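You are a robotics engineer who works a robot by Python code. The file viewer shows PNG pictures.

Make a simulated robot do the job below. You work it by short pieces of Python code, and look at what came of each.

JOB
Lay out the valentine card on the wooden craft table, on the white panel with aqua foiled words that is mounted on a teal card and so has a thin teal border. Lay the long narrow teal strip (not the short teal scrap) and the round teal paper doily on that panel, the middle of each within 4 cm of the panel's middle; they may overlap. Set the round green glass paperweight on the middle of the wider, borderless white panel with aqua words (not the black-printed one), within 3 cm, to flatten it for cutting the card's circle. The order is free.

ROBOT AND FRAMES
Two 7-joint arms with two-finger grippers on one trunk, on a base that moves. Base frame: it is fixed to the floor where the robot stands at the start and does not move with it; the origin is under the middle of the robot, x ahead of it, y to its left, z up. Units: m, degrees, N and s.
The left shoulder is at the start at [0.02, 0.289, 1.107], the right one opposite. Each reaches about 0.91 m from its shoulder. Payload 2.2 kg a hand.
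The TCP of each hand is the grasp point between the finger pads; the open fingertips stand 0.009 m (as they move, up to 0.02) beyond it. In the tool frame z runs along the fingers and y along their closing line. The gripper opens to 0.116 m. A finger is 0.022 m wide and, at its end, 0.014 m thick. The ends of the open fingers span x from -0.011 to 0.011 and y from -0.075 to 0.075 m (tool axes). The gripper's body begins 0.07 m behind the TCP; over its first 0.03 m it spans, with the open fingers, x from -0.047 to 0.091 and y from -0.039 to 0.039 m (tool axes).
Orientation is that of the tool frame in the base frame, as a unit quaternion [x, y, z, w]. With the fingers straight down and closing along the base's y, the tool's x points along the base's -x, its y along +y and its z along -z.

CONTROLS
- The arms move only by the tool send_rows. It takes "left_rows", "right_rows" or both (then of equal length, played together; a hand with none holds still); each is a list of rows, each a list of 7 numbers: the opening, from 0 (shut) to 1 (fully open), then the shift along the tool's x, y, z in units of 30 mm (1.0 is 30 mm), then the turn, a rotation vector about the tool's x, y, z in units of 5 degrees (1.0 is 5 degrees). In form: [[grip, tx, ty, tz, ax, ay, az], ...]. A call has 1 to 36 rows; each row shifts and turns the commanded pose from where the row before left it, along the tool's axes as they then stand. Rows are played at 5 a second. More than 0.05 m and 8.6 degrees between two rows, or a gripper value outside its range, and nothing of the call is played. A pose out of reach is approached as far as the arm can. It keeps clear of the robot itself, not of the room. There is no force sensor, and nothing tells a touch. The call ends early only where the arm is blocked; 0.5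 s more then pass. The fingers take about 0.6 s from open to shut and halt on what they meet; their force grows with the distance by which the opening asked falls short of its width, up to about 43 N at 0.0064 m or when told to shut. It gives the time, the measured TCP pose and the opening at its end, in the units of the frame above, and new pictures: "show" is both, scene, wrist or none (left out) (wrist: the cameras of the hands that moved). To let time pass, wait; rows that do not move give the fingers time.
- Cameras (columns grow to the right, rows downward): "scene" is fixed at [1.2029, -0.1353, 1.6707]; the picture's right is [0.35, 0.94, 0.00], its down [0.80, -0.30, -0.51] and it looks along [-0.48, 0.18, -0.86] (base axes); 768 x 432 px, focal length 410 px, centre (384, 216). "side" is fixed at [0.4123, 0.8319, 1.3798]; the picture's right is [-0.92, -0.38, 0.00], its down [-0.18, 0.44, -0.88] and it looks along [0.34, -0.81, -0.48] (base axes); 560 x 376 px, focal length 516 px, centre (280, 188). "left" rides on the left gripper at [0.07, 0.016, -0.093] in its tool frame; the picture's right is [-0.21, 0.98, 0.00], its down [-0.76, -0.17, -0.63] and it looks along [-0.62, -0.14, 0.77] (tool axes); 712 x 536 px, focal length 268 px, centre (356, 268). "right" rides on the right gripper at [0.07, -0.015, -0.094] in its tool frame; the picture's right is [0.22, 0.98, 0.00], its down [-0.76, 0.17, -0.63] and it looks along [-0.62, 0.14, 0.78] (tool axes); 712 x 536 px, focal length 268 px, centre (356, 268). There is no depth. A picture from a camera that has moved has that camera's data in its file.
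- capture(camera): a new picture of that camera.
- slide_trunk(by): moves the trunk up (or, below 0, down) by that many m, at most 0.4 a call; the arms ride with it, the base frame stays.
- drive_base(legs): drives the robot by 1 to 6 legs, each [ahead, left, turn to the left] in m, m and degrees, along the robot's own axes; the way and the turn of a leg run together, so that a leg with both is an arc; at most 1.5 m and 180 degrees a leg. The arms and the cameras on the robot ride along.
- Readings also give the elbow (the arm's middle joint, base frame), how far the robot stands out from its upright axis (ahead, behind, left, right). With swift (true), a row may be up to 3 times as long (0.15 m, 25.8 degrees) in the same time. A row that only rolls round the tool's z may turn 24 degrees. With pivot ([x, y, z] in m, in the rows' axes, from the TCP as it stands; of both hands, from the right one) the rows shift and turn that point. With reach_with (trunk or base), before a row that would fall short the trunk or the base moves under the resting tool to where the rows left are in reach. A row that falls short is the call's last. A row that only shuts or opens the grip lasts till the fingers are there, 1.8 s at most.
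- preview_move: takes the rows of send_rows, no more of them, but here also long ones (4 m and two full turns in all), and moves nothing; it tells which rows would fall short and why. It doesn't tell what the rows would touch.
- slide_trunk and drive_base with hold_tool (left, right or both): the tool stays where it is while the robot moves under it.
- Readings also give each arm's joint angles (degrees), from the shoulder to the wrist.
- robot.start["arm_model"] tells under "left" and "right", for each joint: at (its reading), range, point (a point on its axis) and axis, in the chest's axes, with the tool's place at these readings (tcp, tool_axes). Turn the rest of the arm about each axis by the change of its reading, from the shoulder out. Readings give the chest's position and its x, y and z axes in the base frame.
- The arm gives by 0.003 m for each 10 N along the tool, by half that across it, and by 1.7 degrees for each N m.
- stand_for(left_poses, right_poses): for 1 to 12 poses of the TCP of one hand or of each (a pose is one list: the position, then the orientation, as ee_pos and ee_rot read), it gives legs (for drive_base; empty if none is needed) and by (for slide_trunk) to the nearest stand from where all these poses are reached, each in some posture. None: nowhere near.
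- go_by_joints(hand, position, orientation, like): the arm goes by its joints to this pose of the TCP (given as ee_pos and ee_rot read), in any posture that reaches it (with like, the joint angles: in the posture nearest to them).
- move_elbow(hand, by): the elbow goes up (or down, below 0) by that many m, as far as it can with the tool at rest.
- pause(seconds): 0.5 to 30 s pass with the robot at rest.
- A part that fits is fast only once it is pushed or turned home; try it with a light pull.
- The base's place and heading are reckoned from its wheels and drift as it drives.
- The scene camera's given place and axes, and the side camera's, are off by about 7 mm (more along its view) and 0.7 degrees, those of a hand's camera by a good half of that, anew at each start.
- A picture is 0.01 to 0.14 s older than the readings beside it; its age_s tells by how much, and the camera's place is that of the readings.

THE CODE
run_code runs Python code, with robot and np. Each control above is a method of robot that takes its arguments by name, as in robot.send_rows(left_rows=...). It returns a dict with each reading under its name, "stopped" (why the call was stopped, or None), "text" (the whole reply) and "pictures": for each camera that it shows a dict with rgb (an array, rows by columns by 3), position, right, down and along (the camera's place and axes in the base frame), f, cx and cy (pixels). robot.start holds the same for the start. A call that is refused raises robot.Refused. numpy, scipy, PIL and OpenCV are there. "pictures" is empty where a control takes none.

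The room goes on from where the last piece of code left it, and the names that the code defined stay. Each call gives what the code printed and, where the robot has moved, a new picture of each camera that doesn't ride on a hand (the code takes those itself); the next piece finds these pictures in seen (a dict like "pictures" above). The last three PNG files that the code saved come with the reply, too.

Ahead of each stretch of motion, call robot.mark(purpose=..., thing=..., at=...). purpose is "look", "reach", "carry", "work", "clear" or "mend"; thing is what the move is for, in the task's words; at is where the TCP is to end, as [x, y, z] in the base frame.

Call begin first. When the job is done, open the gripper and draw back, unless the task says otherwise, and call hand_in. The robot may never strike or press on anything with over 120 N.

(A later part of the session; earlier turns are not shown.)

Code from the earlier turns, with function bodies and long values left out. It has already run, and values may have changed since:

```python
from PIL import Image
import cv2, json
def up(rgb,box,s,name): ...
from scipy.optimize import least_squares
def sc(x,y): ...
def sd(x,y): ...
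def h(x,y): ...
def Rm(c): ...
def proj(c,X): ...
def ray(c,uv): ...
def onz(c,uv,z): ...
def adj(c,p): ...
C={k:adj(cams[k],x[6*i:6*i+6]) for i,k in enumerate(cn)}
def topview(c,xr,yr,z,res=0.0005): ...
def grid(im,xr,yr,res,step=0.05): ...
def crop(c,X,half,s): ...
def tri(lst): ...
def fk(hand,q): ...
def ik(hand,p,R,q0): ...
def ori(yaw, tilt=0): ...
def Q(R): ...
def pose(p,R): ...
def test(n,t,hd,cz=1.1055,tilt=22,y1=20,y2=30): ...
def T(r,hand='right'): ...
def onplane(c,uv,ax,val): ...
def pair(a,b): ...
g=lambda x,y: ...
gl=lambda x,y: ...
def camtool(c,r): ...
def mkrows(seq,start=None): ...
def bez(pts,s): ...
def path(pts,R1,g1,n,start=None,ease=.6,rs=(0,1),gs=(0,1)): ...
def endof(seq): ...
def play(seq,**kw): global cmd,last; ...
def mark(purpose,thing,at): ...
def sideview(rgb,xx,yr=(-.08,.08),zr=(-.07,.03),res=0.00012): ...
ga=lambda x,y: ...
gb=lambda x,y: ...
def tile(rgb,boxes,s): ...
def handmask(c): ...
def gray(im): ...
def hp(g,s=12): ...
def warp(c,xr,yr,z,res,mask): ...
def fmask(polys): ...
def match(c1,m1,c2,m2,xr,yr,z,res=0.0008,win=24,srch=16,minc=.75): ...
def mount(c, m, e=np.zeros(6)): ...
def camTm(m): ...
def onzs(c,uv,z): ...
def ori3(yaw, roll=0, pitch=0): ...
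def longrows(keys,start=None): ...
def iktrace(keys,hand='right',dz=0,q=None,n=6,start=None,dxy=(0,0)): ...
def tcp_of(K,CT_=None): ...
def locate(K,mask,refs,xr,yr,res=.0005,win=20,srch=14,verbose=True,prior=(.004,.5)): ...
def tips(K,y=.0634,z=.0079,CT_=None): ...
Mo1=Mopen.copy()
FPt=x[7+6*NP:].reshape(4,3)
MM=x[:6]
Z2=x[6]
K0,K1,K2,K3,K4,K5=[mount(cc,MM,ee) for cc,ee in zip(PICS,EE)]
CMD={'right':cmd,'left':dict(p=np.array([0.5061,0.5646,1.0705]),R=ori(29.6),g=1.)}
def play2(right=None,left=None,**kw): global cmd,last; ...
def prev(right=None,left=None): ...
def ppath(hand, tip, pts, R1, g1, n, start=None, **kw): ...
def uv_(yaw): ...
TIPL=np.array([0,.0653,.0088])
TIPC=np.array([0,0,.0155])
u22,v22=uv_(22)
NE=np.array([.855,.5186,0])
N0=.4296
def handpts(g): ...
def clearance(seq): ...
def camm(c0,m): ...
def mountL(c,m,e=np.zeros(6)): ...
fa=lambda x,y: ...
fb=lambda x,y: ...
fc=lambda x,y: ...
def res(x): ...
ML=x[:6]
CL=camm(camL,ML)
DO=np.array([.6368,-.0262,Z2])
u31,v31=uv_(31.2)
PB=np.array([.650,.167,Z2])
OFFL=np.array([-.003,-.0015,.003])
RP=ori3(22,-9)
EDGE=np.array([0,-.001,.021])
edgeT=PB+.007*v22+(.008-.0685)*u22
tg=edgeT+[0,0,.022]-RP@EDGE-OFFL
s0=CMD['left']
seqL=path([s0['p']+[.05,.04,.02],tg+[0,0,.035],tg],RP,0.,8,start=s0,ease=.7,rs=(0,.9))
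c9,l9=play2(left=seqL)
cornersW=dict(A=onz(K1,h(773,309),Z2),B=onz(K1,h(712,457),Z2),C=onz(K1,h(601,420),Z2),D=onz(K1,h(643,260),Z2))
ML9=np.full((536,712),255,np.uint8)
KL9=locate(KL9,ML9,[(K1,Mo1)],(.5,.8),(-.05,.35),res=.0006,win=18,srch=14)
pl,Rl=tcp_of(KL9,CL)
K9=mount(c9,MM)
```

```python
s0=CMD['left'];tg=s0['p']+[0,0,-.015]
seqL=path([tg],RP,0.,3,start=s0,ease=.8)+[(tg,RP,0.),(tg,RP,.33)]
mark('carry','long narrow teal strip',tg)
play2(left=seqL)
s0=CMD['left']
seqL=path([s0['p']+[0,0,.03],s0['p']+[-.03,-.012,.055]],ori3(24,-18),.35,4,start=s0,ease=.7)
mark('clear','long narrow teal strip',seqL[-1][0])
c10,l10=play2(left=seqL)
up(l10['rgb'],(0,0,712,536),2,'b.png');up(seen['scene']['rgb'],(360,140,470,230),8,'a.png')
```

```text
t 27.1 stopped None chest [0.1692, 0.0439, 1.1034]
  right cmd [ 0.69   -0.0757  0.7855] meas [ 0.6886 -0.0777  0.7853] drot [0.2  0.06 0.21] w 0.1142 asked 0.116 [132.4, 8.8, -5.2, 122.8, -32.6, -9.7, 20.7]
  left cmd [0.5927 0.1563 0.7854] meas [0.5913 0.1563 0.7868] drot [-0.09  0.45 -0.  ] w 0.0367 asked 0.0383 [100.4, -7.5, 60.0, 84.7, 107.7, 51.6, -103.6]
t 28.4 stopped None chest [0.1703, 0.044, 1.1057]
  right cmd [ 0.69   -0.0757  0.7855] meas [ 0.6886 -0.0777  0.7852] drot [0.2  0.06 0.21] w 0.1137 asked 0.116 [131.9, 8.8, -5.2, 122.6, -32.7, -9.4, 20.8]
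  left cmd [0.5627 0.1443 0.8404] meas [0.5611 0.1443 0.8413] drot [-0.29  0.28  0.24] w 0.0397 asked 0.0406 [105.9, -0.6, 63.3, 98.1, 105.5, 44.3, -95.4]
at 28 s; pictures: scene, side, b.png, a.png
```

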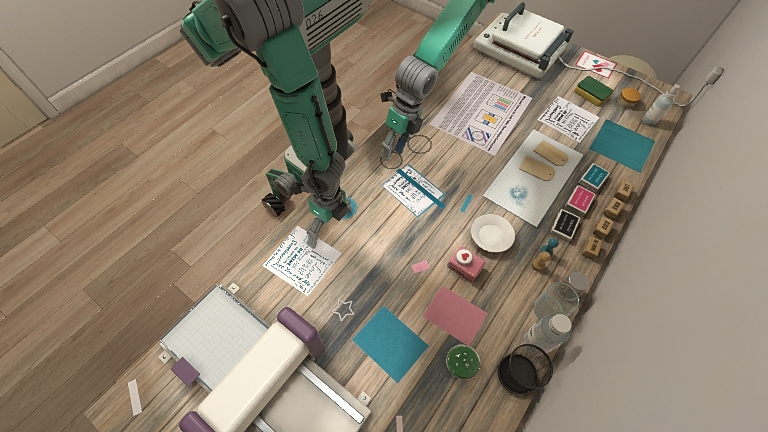

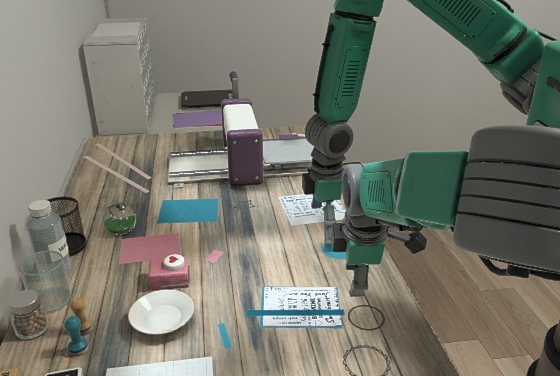

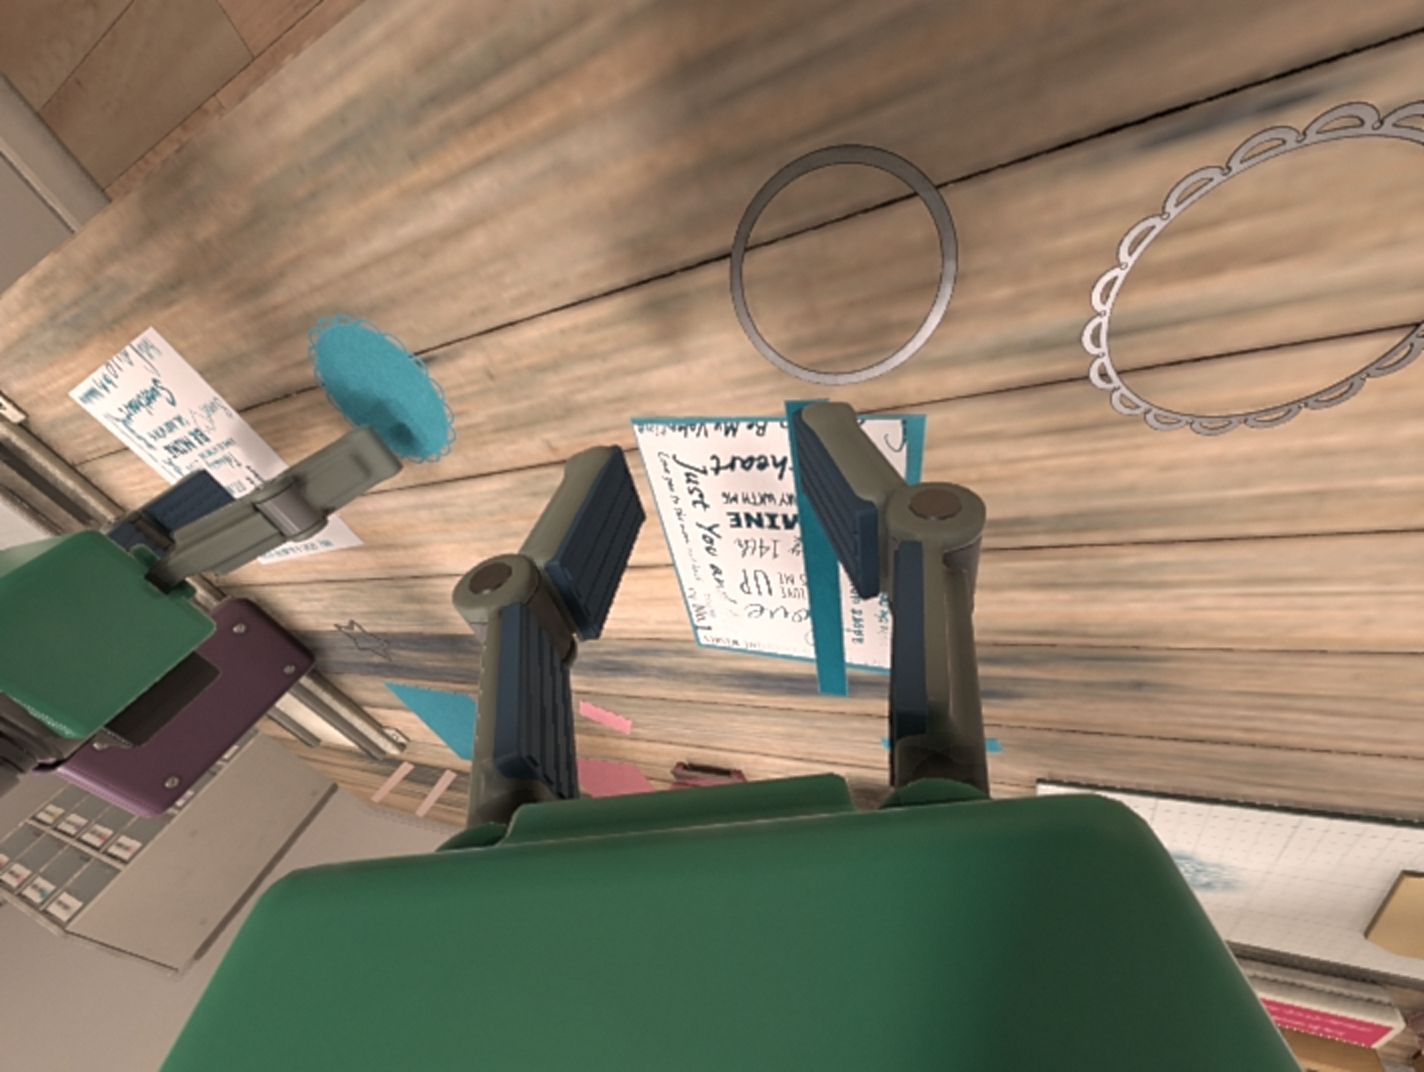

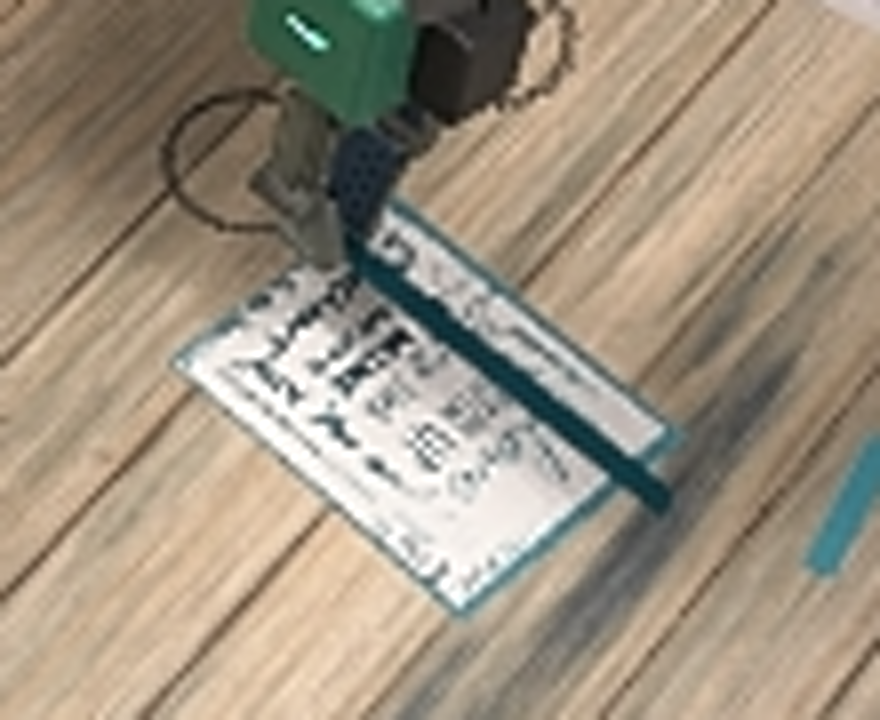

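```python
def tealfit(K,guess,r=.045,z=None):
    xr=(guess[0]-r,guess[0]+r);yr=(guess[1]-r,guess[1]+r);res=.0002
    im=topview(K,xr,yr,Z2 if z is None else z,res).astype('f4')
    m=((im[...,2]-im[...,0])>15)&((im[...,1]-im[...,0])>15)
    m=cv2.morphologyEx(m.astype('u1'),cv2.MORPH_OPEN,cv2.getStructuringElement(cv2.MORPH_ELLIPSE,(15,15)))
    cn_=max(cv2.findContours(m,cv2.RETR_EXTERNAL,cv2.CHAIN_APPROX_NONE)[0],key=len)[:,0].astype(float)
    X=np.c_[xr[1]-cn_[:,1]*res,yr[1]-cn_[:,0]*res]
    o=least_squares(lambda v:np.linalg.norm(X-v[:2],axis=1)-v[2],[guess[0],guess[1],.032],loss='cauchy',f_scale=.0003)
    return o.x
K10=mount(c10,MM);tips(K10,FPt[0,1],FPt[0,2]);dfit=tealfit(K10,DO);print(dfit)
p,R=tcp_of(K10);tp=p+R@TIPL;rel=tp-np.r_[dfit[:2],Z2];print('pad rel doily',rel@u31,rel@v31,rel[2])
s0=CMD['right'];tg=s0['p']+[0,0,-.0148]+(.018-rel@u31)*u31+(-.005-rel@v31)*v31
mark('reach','round teal paper doily',tg)
c11,l11=play2(right=path([tg],s0['R'],1.,3,start=s0,ease=.8))
K11=mount(c11,MM);tips(K11,FPt[0,1],FPt[0,2]);dfit=tealfit(K11,DO);print(dfit)
p,R=tcp_of(K11);tp=p+R@TIPL;rel=tp-np.r_[dfit[:2],Z2];print('pad rel doily',rel@u31,rel@v31,rel[2])
up(c11['rgb'],(400,140,620,340),5,'a.png')
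```

```text
tcp [ 0.6882 -0.0779  0.7849] drot [0.16 0.02 0.09] tip+ [ 0.6548 -0.0225  0.7727] tip- [ 0.7221 -0.1341  0.7799] Z 0.7608
[ 0.63670211 -0.02847055  0.03191922]
pad rel doily 0.01852635601796423 -0.00422531614790054 0.01167575579497282
t 29.2 stopped None chest [0.1702, 0.044, 1.1058]
  right cmd [ 0.6899 -0.0766  0.7707] meas [ 0.6884 -0.0781  0.7742] drot [ 0.16  0.17 -0.02] w 0.1148 asked 0.116 [129.8, 8.4, -5.4, 121.7, -32.6, -8.1, 20.8]
  left cmd [0.5627 0.1443 0.8404] meas [0.5612 0.1443 0.8414] drot [-0.29  0.28  0.24] w 0.0392 asked 0.0406 [105.9, -0.6, 63.3, 98.0, 105.6, 44.4, -95.4]
tcp [ 0.6894 -0.0779  0.7735] drot [ 0.1  -0.03 -0.04] tip+ [ 0.6558 -0.0226  0.7614] tip- [ 0.7234 -0.1339  0.7685] Z 0.7608
[ 0.6371617  -0.02816135  0.03219326]
pad rel doily 0.018879289580035125 -0.004843318083280698 0.0003949579799206182
at 29 s; pictures: scene, side, a.png
```

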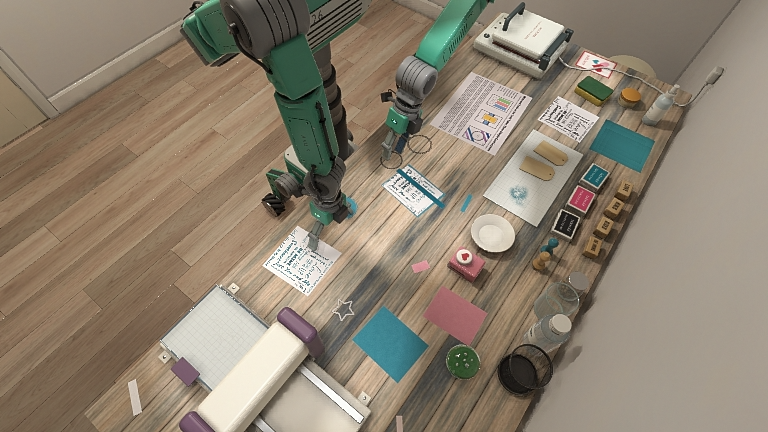

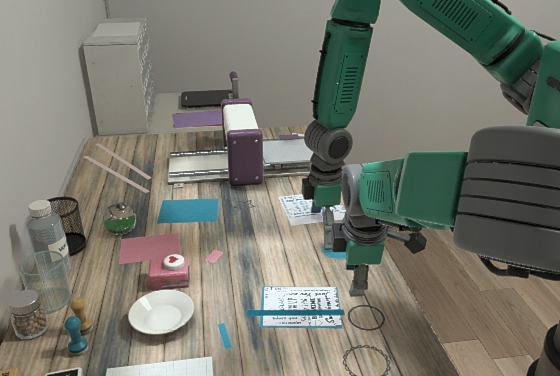

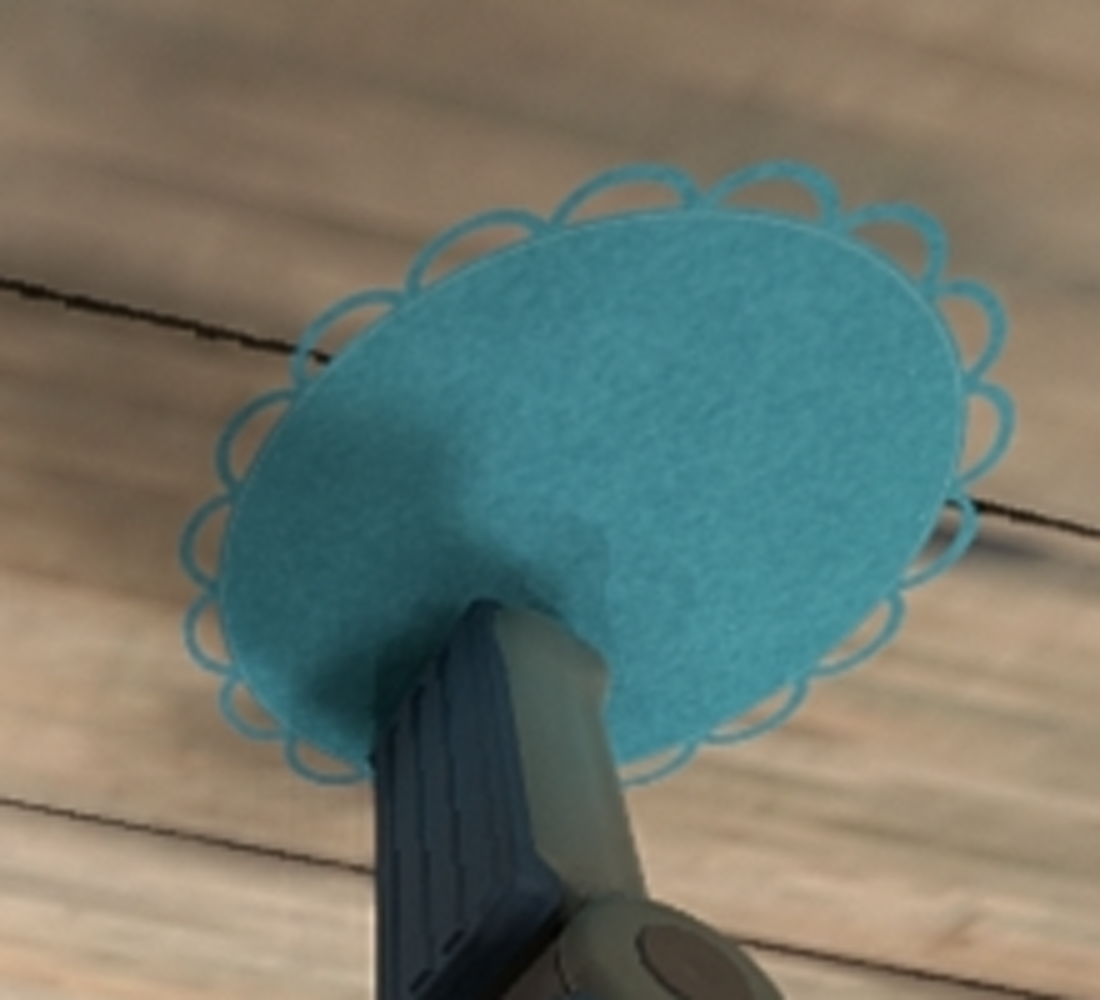

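```python
Df=np.array([0,.008,Z2]);Df[0]=(N0+.003-NE[1]*Df[1])/NE[0];print(Df)
dD=Df-np.r_[dfit[:2],Z2]
s0=CMD['right'];N=11
seqR=[(s0['p']+[0,0,-.0019],s0['R'],1.)]
seqR+=path([seqR[0][0]+dD],s0['R'],1.,N-1,start=endof(seqR),ease=.7)
RL2=ori3(35,-60);u35,v35=uv_(35)
Pp2=Df-.025*u31+.010*v31
pre=Pp2-RL2@(TIPC+[0,0,.06])-OFFL
s1=CMD['left']
seqL=path([s1['p']+[-.09,-.0,.01],pre-RL2@[0,0,.06],pre],RL2,.30,N,start=s1,rs=(0,.9),ease=.6)
print(pre,clearance(seqL));prev(seqR,seqL)
fin=Pp2-RL2@TIPC-OFFL+[0,0,.001]
ext=path([fin],RL2,.25,4,start=endof(seqL))+[(fin,RL2,0.)]
print(clearance([(p+OFFL,R,g) for p,R,g in ext]));prev(seqR+[seqR[-1]]*5,seqL+ext)
```

```text
[0.50111251 0.008      0.76081631]
[0.44004489 0.05866316 0.79556631] [0.053 0.052 0.05  0.048 0.044 0.037 0.03  0.02  0.013 0.012 0.012]
every row is in reach
[0.015 0.013 0.012 0.01  0.01 ]
every row is in reach
at 29 s; pictures: scene, side
```

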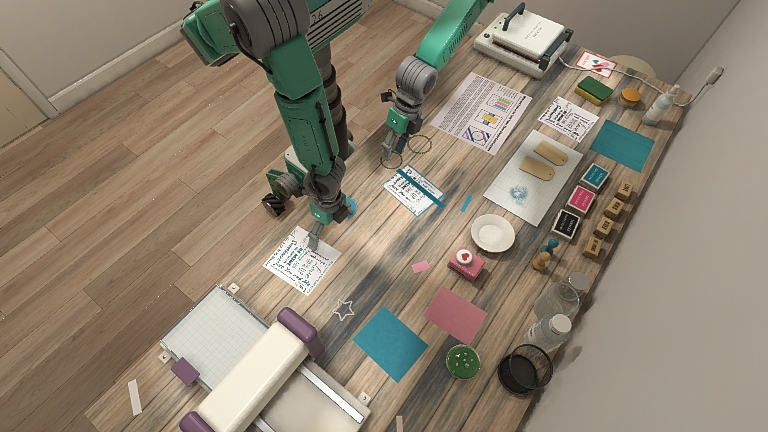

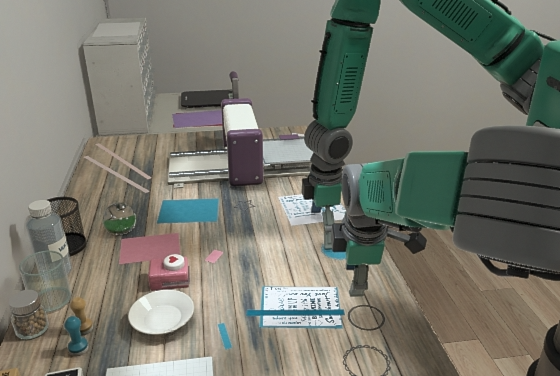

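```python
pre=pre-.004*u31+[0,0,.003]
seqL=path([s1['p']+[-.09,-.0,.015],pre-RL2@[0,0,.06],pre],RL2,.30,N,start=s1,rs=(0,.9),ease=.6)
mark('carry','round teal paper doily',seqR[-1][0])
c12,l12=play2(seqR,seqL)
K12=mount(c12,MM);tips(K12,FPt[0,1],FPt[0,2]);dfit=tealfit(K12,Df);print(dfit,dfit[:2]@NE[:2]-N0)
p,R=tcp_of(K12);tp=p+R@TIPL;rel=tp-np.r_[dfit[:2],Z2];print('pad rel doily',rel@u31,rel@v31,rel[2])
up(c12['rgb'],(356,60,712,380),3,'a.png');up(l12['rgb'],(230,130,500,400),4,'b.png')
```

```text
t 31.9 stopped None chest [0.168, 0.0459, 1.1063]
  right cmd [ 0.5539 -0.0405  0.7688] meas [ 0.5514 -0.04    0.7721] drot [-0.47 -0.12  0.35] w 0.1144 asked 0.116 [130.8, -11.8, 1.6, 139.8, -21.6, 10.3, 30.0]
  left cmd [0.4366 0.0566 0.7986] meas [0.4347 0.0552 0.8013] drot [ 0.11  0.11 -0.18] w 0.0341 asked 0.0348 [65.8, 17.4, 71.5, 127.6, 10.3, 38.6, -34.7]
tcp [ 0.5514 -0.0423  0.7722] drot [-0.37 -0.12  0.34] tip+ [0.5182 0.0133 0.7606] tip- [ 0.5851 -0.0986  0.7666] Z 0.7608
[5.04352935e-01 1.11622006e-04 3.24209520e-02] 0.0016796463970106257
pad rel doily 0.018677455572299016 0.004114673044443748 -0.0004361171576464651
at 32 s; pictures: scene, side, a.png, b.png
```

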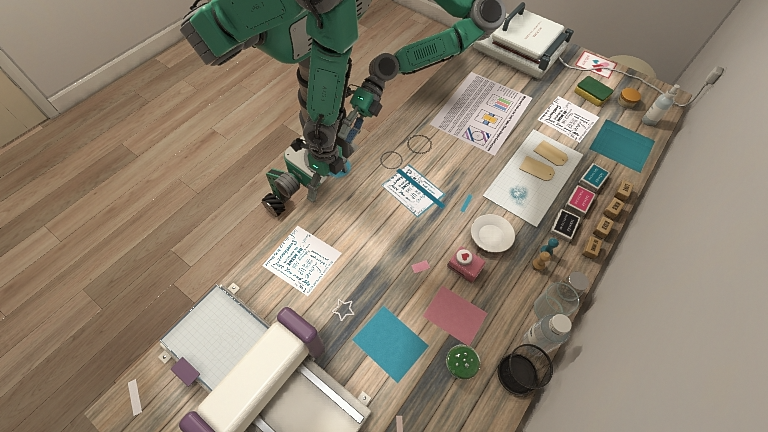

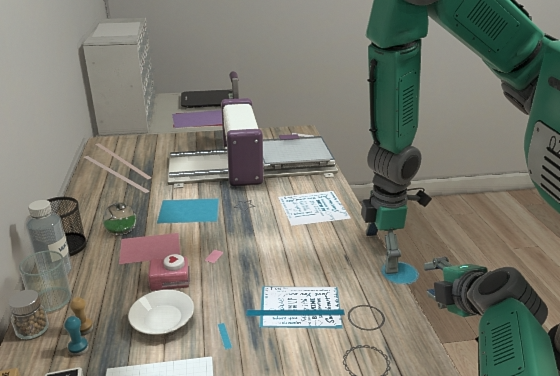

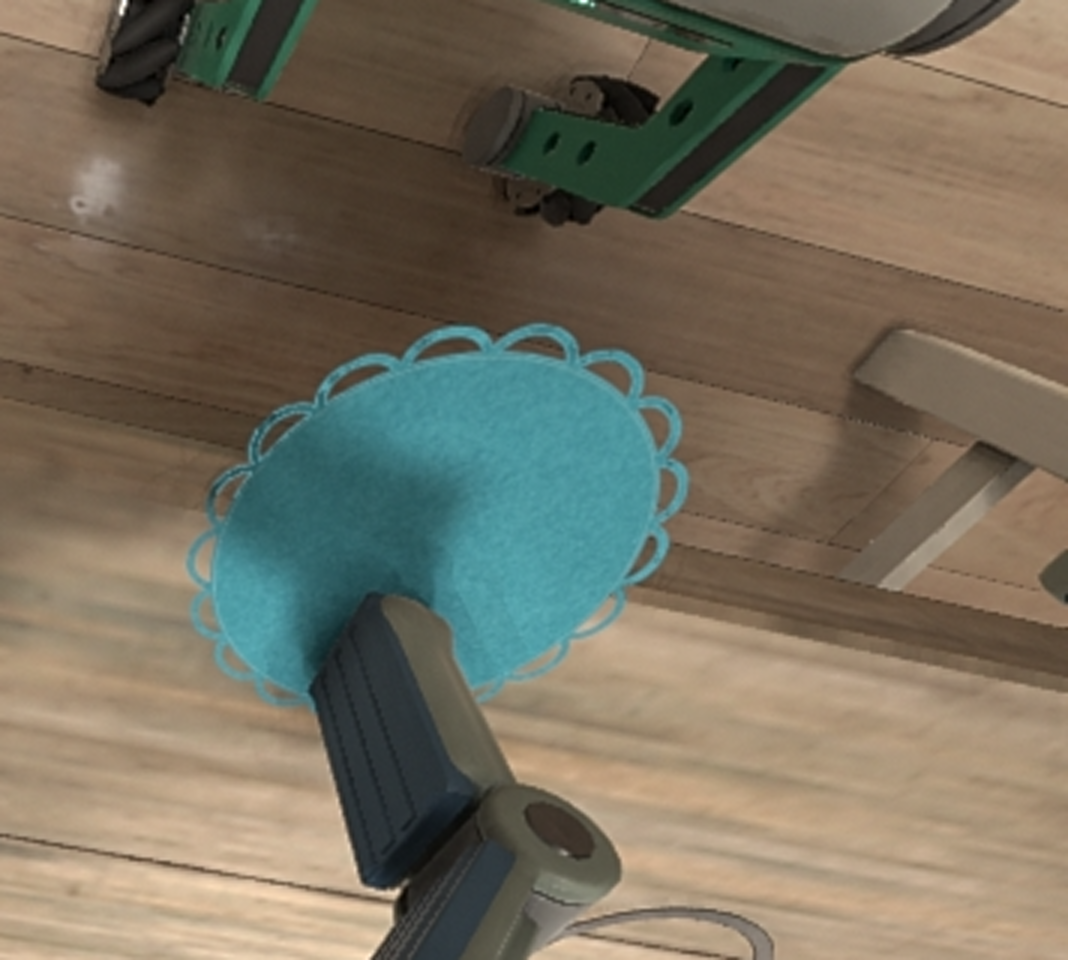

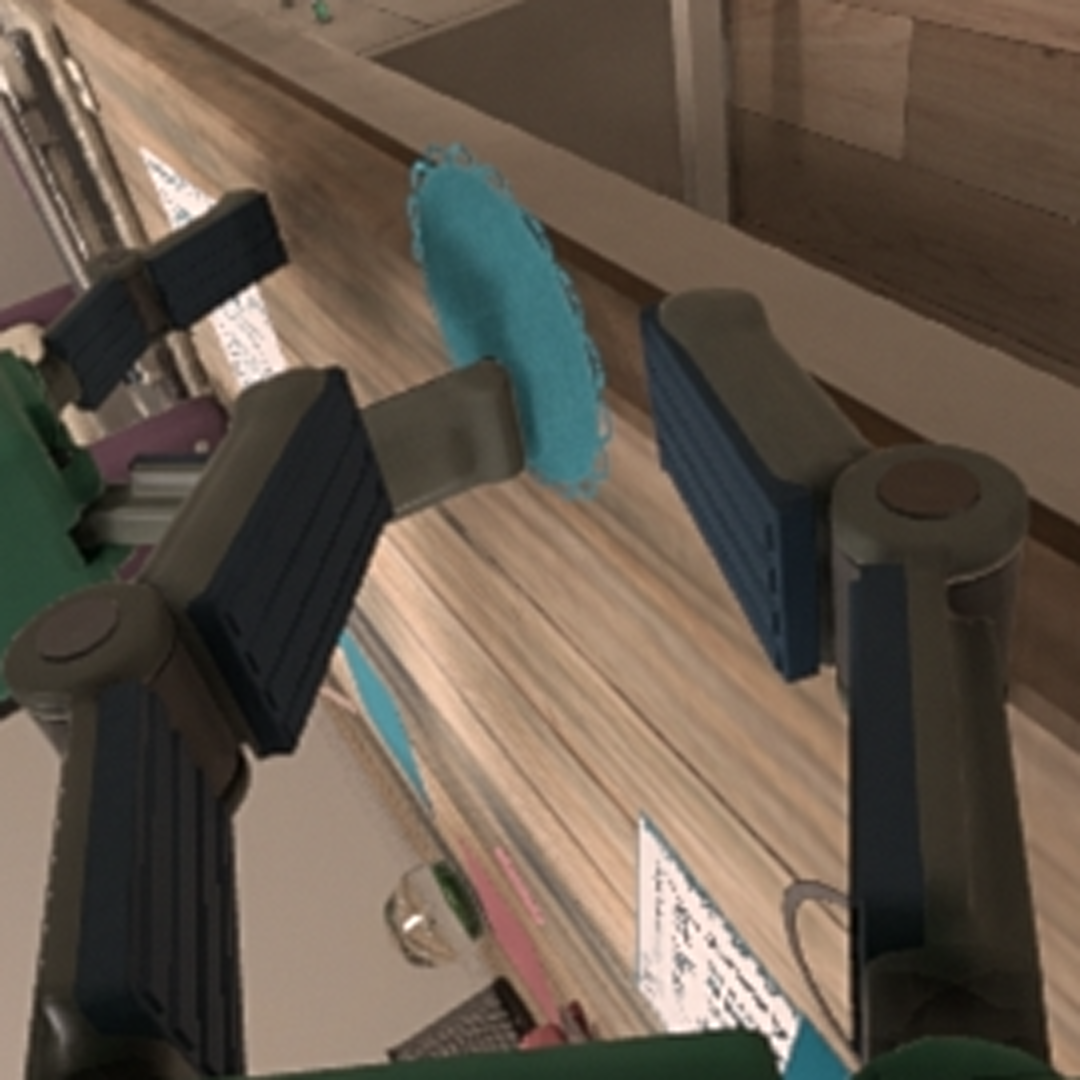

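```python
KL12=mountL(l12,ML)
im=cv2.resize(np.ascontiguousarray(l12['rgb'][160:265,320:395]),None,fx=8,fy=8,interpolation=cv2.INTER_CUBIC).astype('f4')
val=(im[...,1]+im[...,2])/2-im[...,0]
m=cv2.morphologyEx((val>18).astype('u1'),cv2.MORPH_OPEN,cv2.getStructuringElement(cv2.MORPH_ELLIPSE,(41,41)))
cn_=max(cv2.findContours(m,cv2.RETR_EXTERNAL,cv2.CHAIN_APPROX_NONE)[0],key=len)[:,0].astype(float)
U=(cn_[::6]+.5)/8+[320,160]
ang=np.linspace(0,2*np.pi,720)
def circ(v,r=.0322): return proj(KL12,np.c_[v[0]+r*np.cos(ang),v[1]+r*np.sin(ang),np.full_like(ang,v[2])])
def f(v):
    X=onzs(KL12,U,v[2]);dr=X[:,:2]-v[:2];Xc=np.c_[v[:2]+.0322*dr/np.linalg.norm(dr,axis=1)[:,None],X[:,2]]
    return np.r_[np.sign(np.linalg.norm(dr,axis=1)-.0322)*np.linalg.norm(proj(KL12,Xc)-U,axis=1),(v-np.r_[dfit[:2],Z2])/.0008]
o=least_squares(f,np.r_[dfit[:2],Z2],loss='cauchy',f_scale=.7,x_scale=.001);Dl=o.x;print(Dl,Dl-np.r_[dfit[:2],Z2])
im=im.clip(0,255).astype('u1')
for u in (circ(Dl)-[320,160])[::8]*8: cv2.circle(im,tuple(int(a) for a in u),1,(255,0,0),-1)
for u in (circ(np.r_[dfit[:2],Z2])-[320,160])[::8]*8: cv2.circle(im,tuple(int(a) for a in u),1,(255,255,0),-1)
Image.fromarray(im).save('a.png')
pl,Rl=tcp_of(KL12,CL);print('left',pl,pl-CMD['left']['p'])
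for uv in[(230+600/4,130+378/4),(230+1080/4,130+745/4)]:
    X=onz(KL12,uv,Dl[2]);print('edge',X,X@NE-N0,(Dl-X)@NE)
```

```text
[0.49811264 0.00604778 0.76542816] [-0.00624029  0.00593616  0.00461185]
left [0.43505627 0.0561118  0.80395282] [-0.00156716 -0.00047925  0.00538651]
edge [0.47711178 0.03134819 0.76542816] -0.005412255770361696 0.0048349418704471
edge [0.43364739 0.10936883 0.76542816] -0.002112806365783093 0.0015354924658684689
at 32 s; pictures: a.png
```

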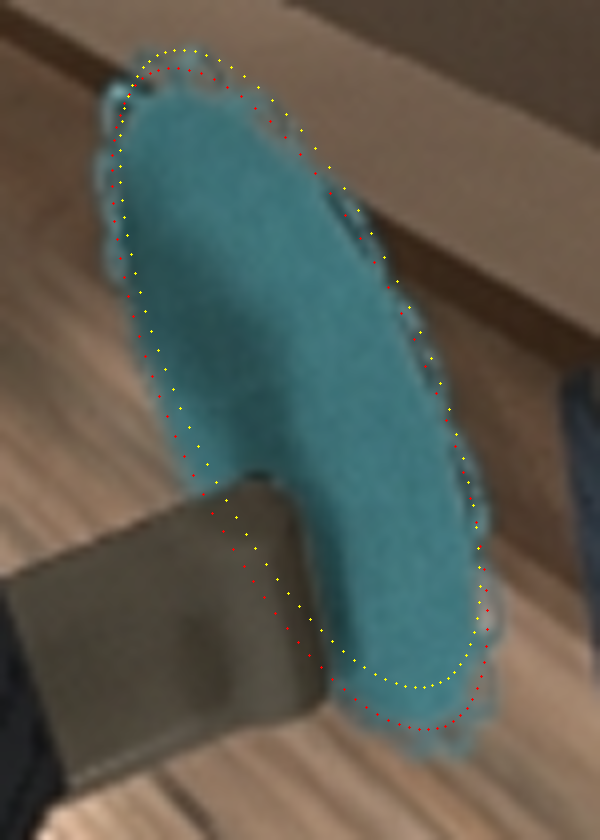

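```python
s1=CMD['left']
relD=np.array([.067,-.0535,-.0405])
d=relD-.0245*u31+.009*v31+[0,0,.001]-RL2@TIPC
tg=s1['p']+d
seqL=path([tg+.03*v35+[0,0,.009],tg],RL2,.30,5,start=s1,ease=.8)+[(tg,RL2,.15),(tg,RL2,0.),(tg,RL2,0.)]
print(tg,clearance([(p+OFFL,R,g) for p,R,g in seqL]));prev(left=seqL)
mark('reach','round teal paper doily',tg)
c13,l13=play2(left=seqL)
up(c13['rgb'],(356,60,712,380),3,'a.png');up(l13['rgb'],(230,130,500,400),4,'b.png')
```

```text
[0.47030542 0.00909347 0.76681631] [0.019 0.017 0.016 0.013 0.01  0.01  0.01  0.01 ]
every row is in reach
t 34.3 stopped None chest [0.1682, 0.0452, 1.1057]
  right cmd [ 0.5539 -0.0405  0.7688] meas [ 0.5515 -0.0402  0.772 ] drot [-0.47 -0.12  0.21] w 0.1146 asked 0.116 [130.9, -11.6, 1.7, 139.9, -21.7, 10.2, 29.9]
  left cmd [0.4703 0.0091 0.7668] meas [0.4685 0.0077 0.7693] drot [-0.06  0.05 -0.22] w 0.0003 asked 0.0 [62.3, 8.4, 71.7, 115.9, 9.8, 36.5, -34.7]
at 34 s; pictures: scene, side, a.png, b.png
```

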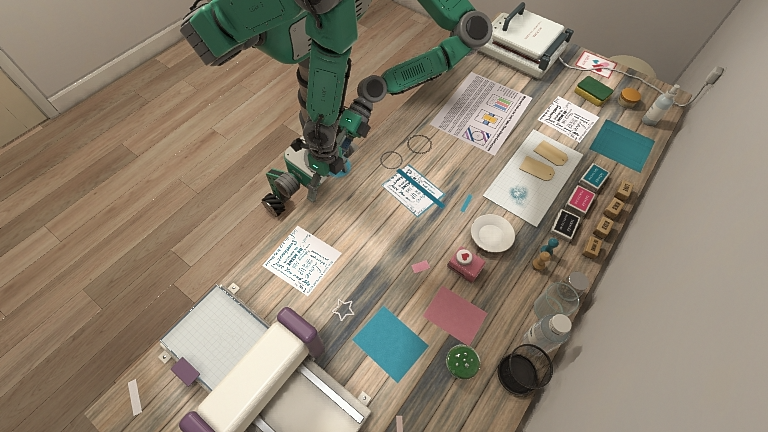

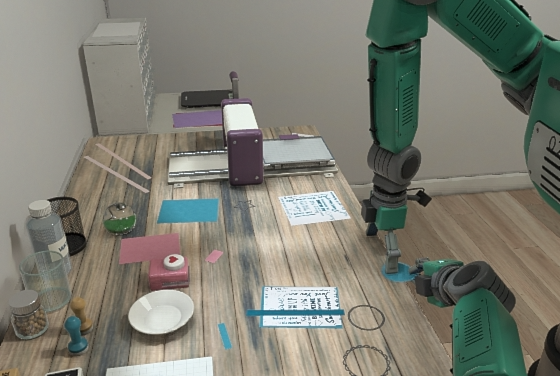

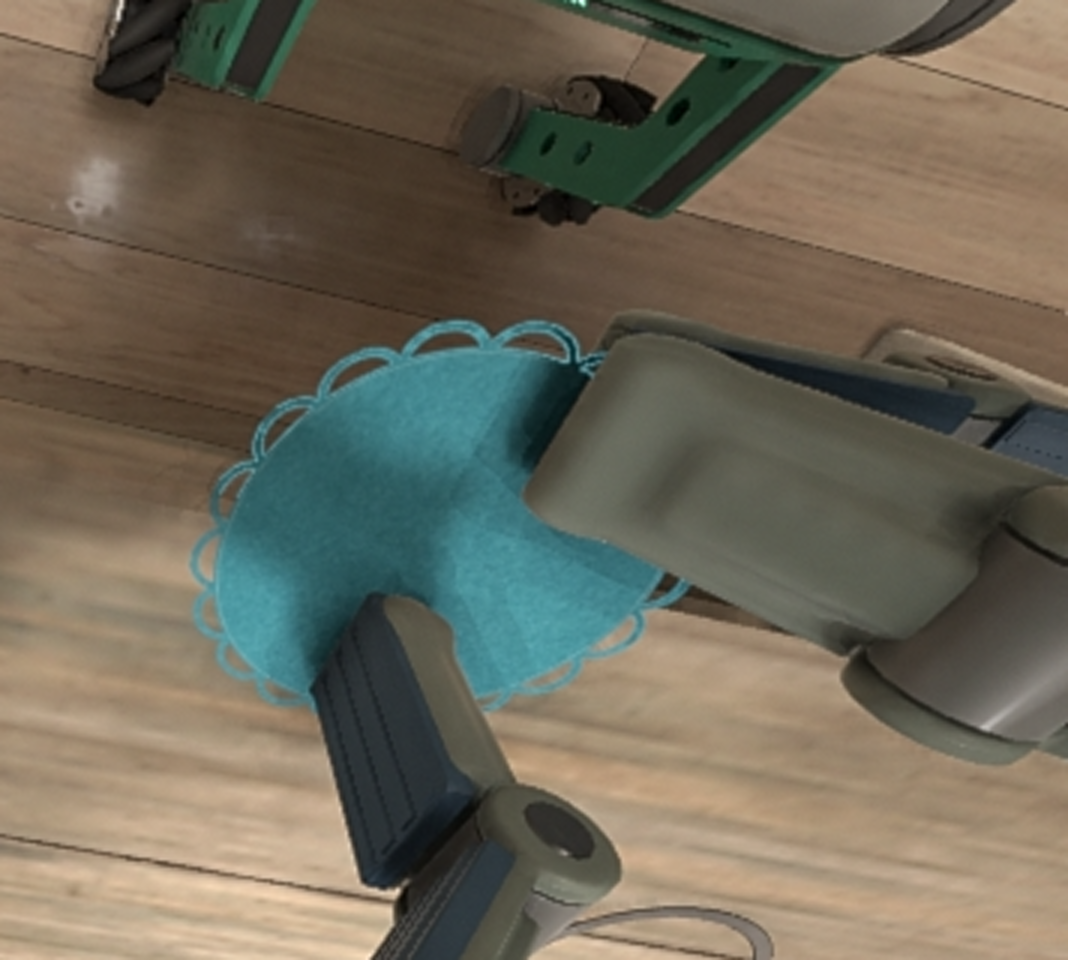

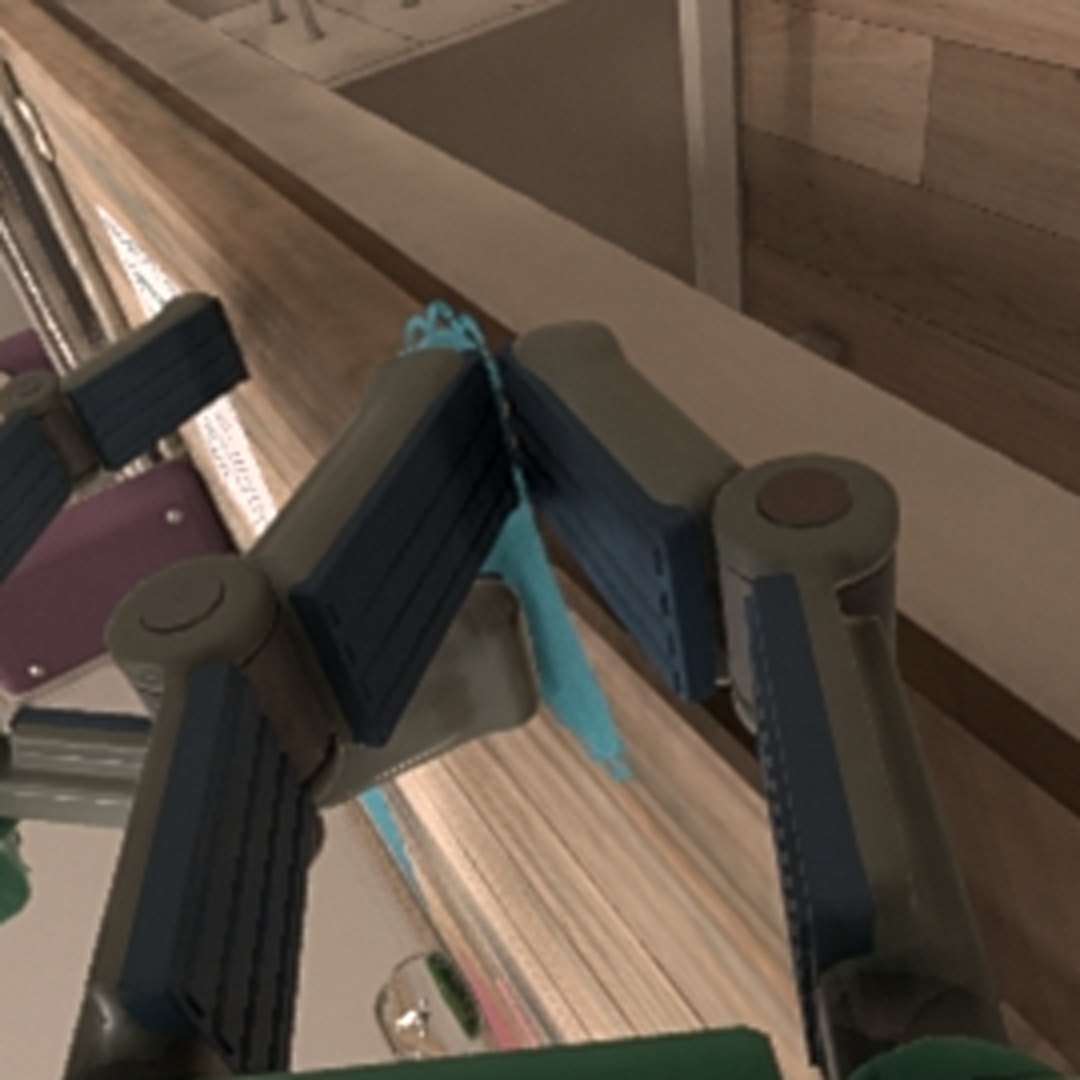

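```python
s0=CMD['right'];s1=CMD['left']
N=13
seqR=path([s0['p']+[0,0,.05],s0['p']+[.06,-.05,.09],np.array([.79,-.07,.90])],ori3(26,0,10),1.,10,start=s0,ease=.75,rs=(.15,1))
seqR+=[seqR[-1]]*(N-10)
YD=30;uD,vD=uv_(YD);RPD=ori3(YD,-20);FOOT=np.array([-.0245,-.005,.0565])
footT=PB-.008*v22-.030*vD
tg=footT+[0,0,.026]-RPD@FOOT-OFFL
seqL=[(s1['p'],s1['R'],0.)]*3+path([s1['p']+[0,0,.075],tg+[-.06,-.03,.05],tg+[0,0,.02],tg],RPD,0.,N-3,start=s1,ease=.7,rs=(.12,.95))
print(tg,clearance(seqL));print([round((p+R@FOOT)[2]-Z2+.003,3) for p,R,g in seqL]);prev(seqR,seqL)
```

```text
[0.63776793 0.14365595 0.83519884] [0.007 0.007 0.007 0.01  0.019 0.038 0.055 0.067 0.075 0.077 0.074 0.065
 0.055]
[np.float64(-0.015), np.float64(-0.015), np.float64(-0.015), np.float64(-0.002), np.float64(0.017), np.float64(0.033), np.float64(0.045), np.float64(0.053), np.float64(0.056), np.float64(0.054), np.float64(0.047), np.float64(0.037), np.float64(0.026)]
every row is in reach
at 34 s; pictures: scene, side
```

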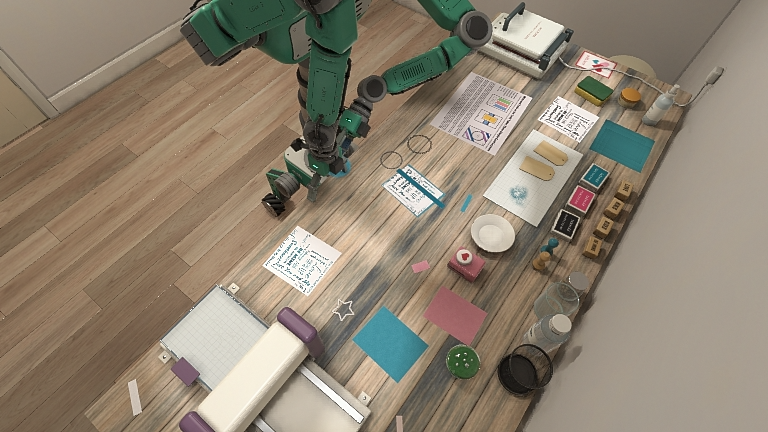

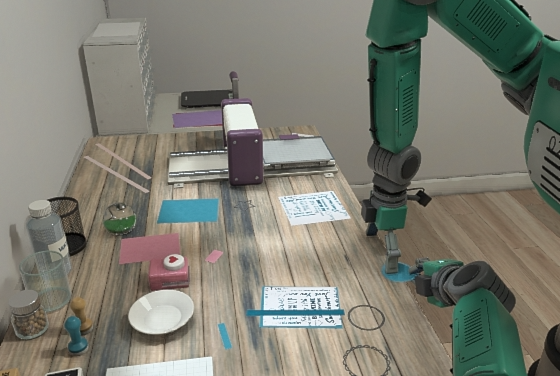

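```python
ds=[]
for (pr,Rr,gr),(pl_,Rl_,gl_) in zip(seqR,seqL):
    A=pr+handpts(gr)@Rr.T;B=pl_+np.vstack([handpts(gl_),[FOOT,[-.057,0,.025]]])@Rl_.T
    ds.append(np.linalg.norm(A[:,None]-B[None],axis=2).min())
print(np.round(ds,3))
if min(ds[3:])>.04:
    mark('carry','round teal paper doily',footT-RPD@FOOT)
    c14,l14=play2(seqR,seqL)
    up(l14['rgb'],(0,0,712,536),2,'b.png');up(c14['rgb'],(0,0,712,536),2,'a.png')
```

```text
[0.012 0.029 0.054 0.073 0.094 0.116 0.137 0.153 0.164 0.17  0.162 0.157
 0.156]
t 37.5 stopped None chest [0.1696, 0.045, 1.1051]
  right cmd [ 0.79 -0.07  0.9 ] meas [ 0.7902 -0.0684  0.9009] drot [-0.14 -0.04  0.14] w 0.114 asked 0.116 [146.2, 19.4, -4.2, 112.6, -29.7, -23.6, 14.3]
  left cmd [0.6378 0.1437 0.8352] meas [0.635  0.1438 0.835 ] drot [0.   0.17 0.32] w 0.0003 asked 0.0 [100.4, -4.4, 65.5, 82.1, 108.7, 47.1, -100.8]
at 39 s; pictures: scene, side, b.png, a.png
```

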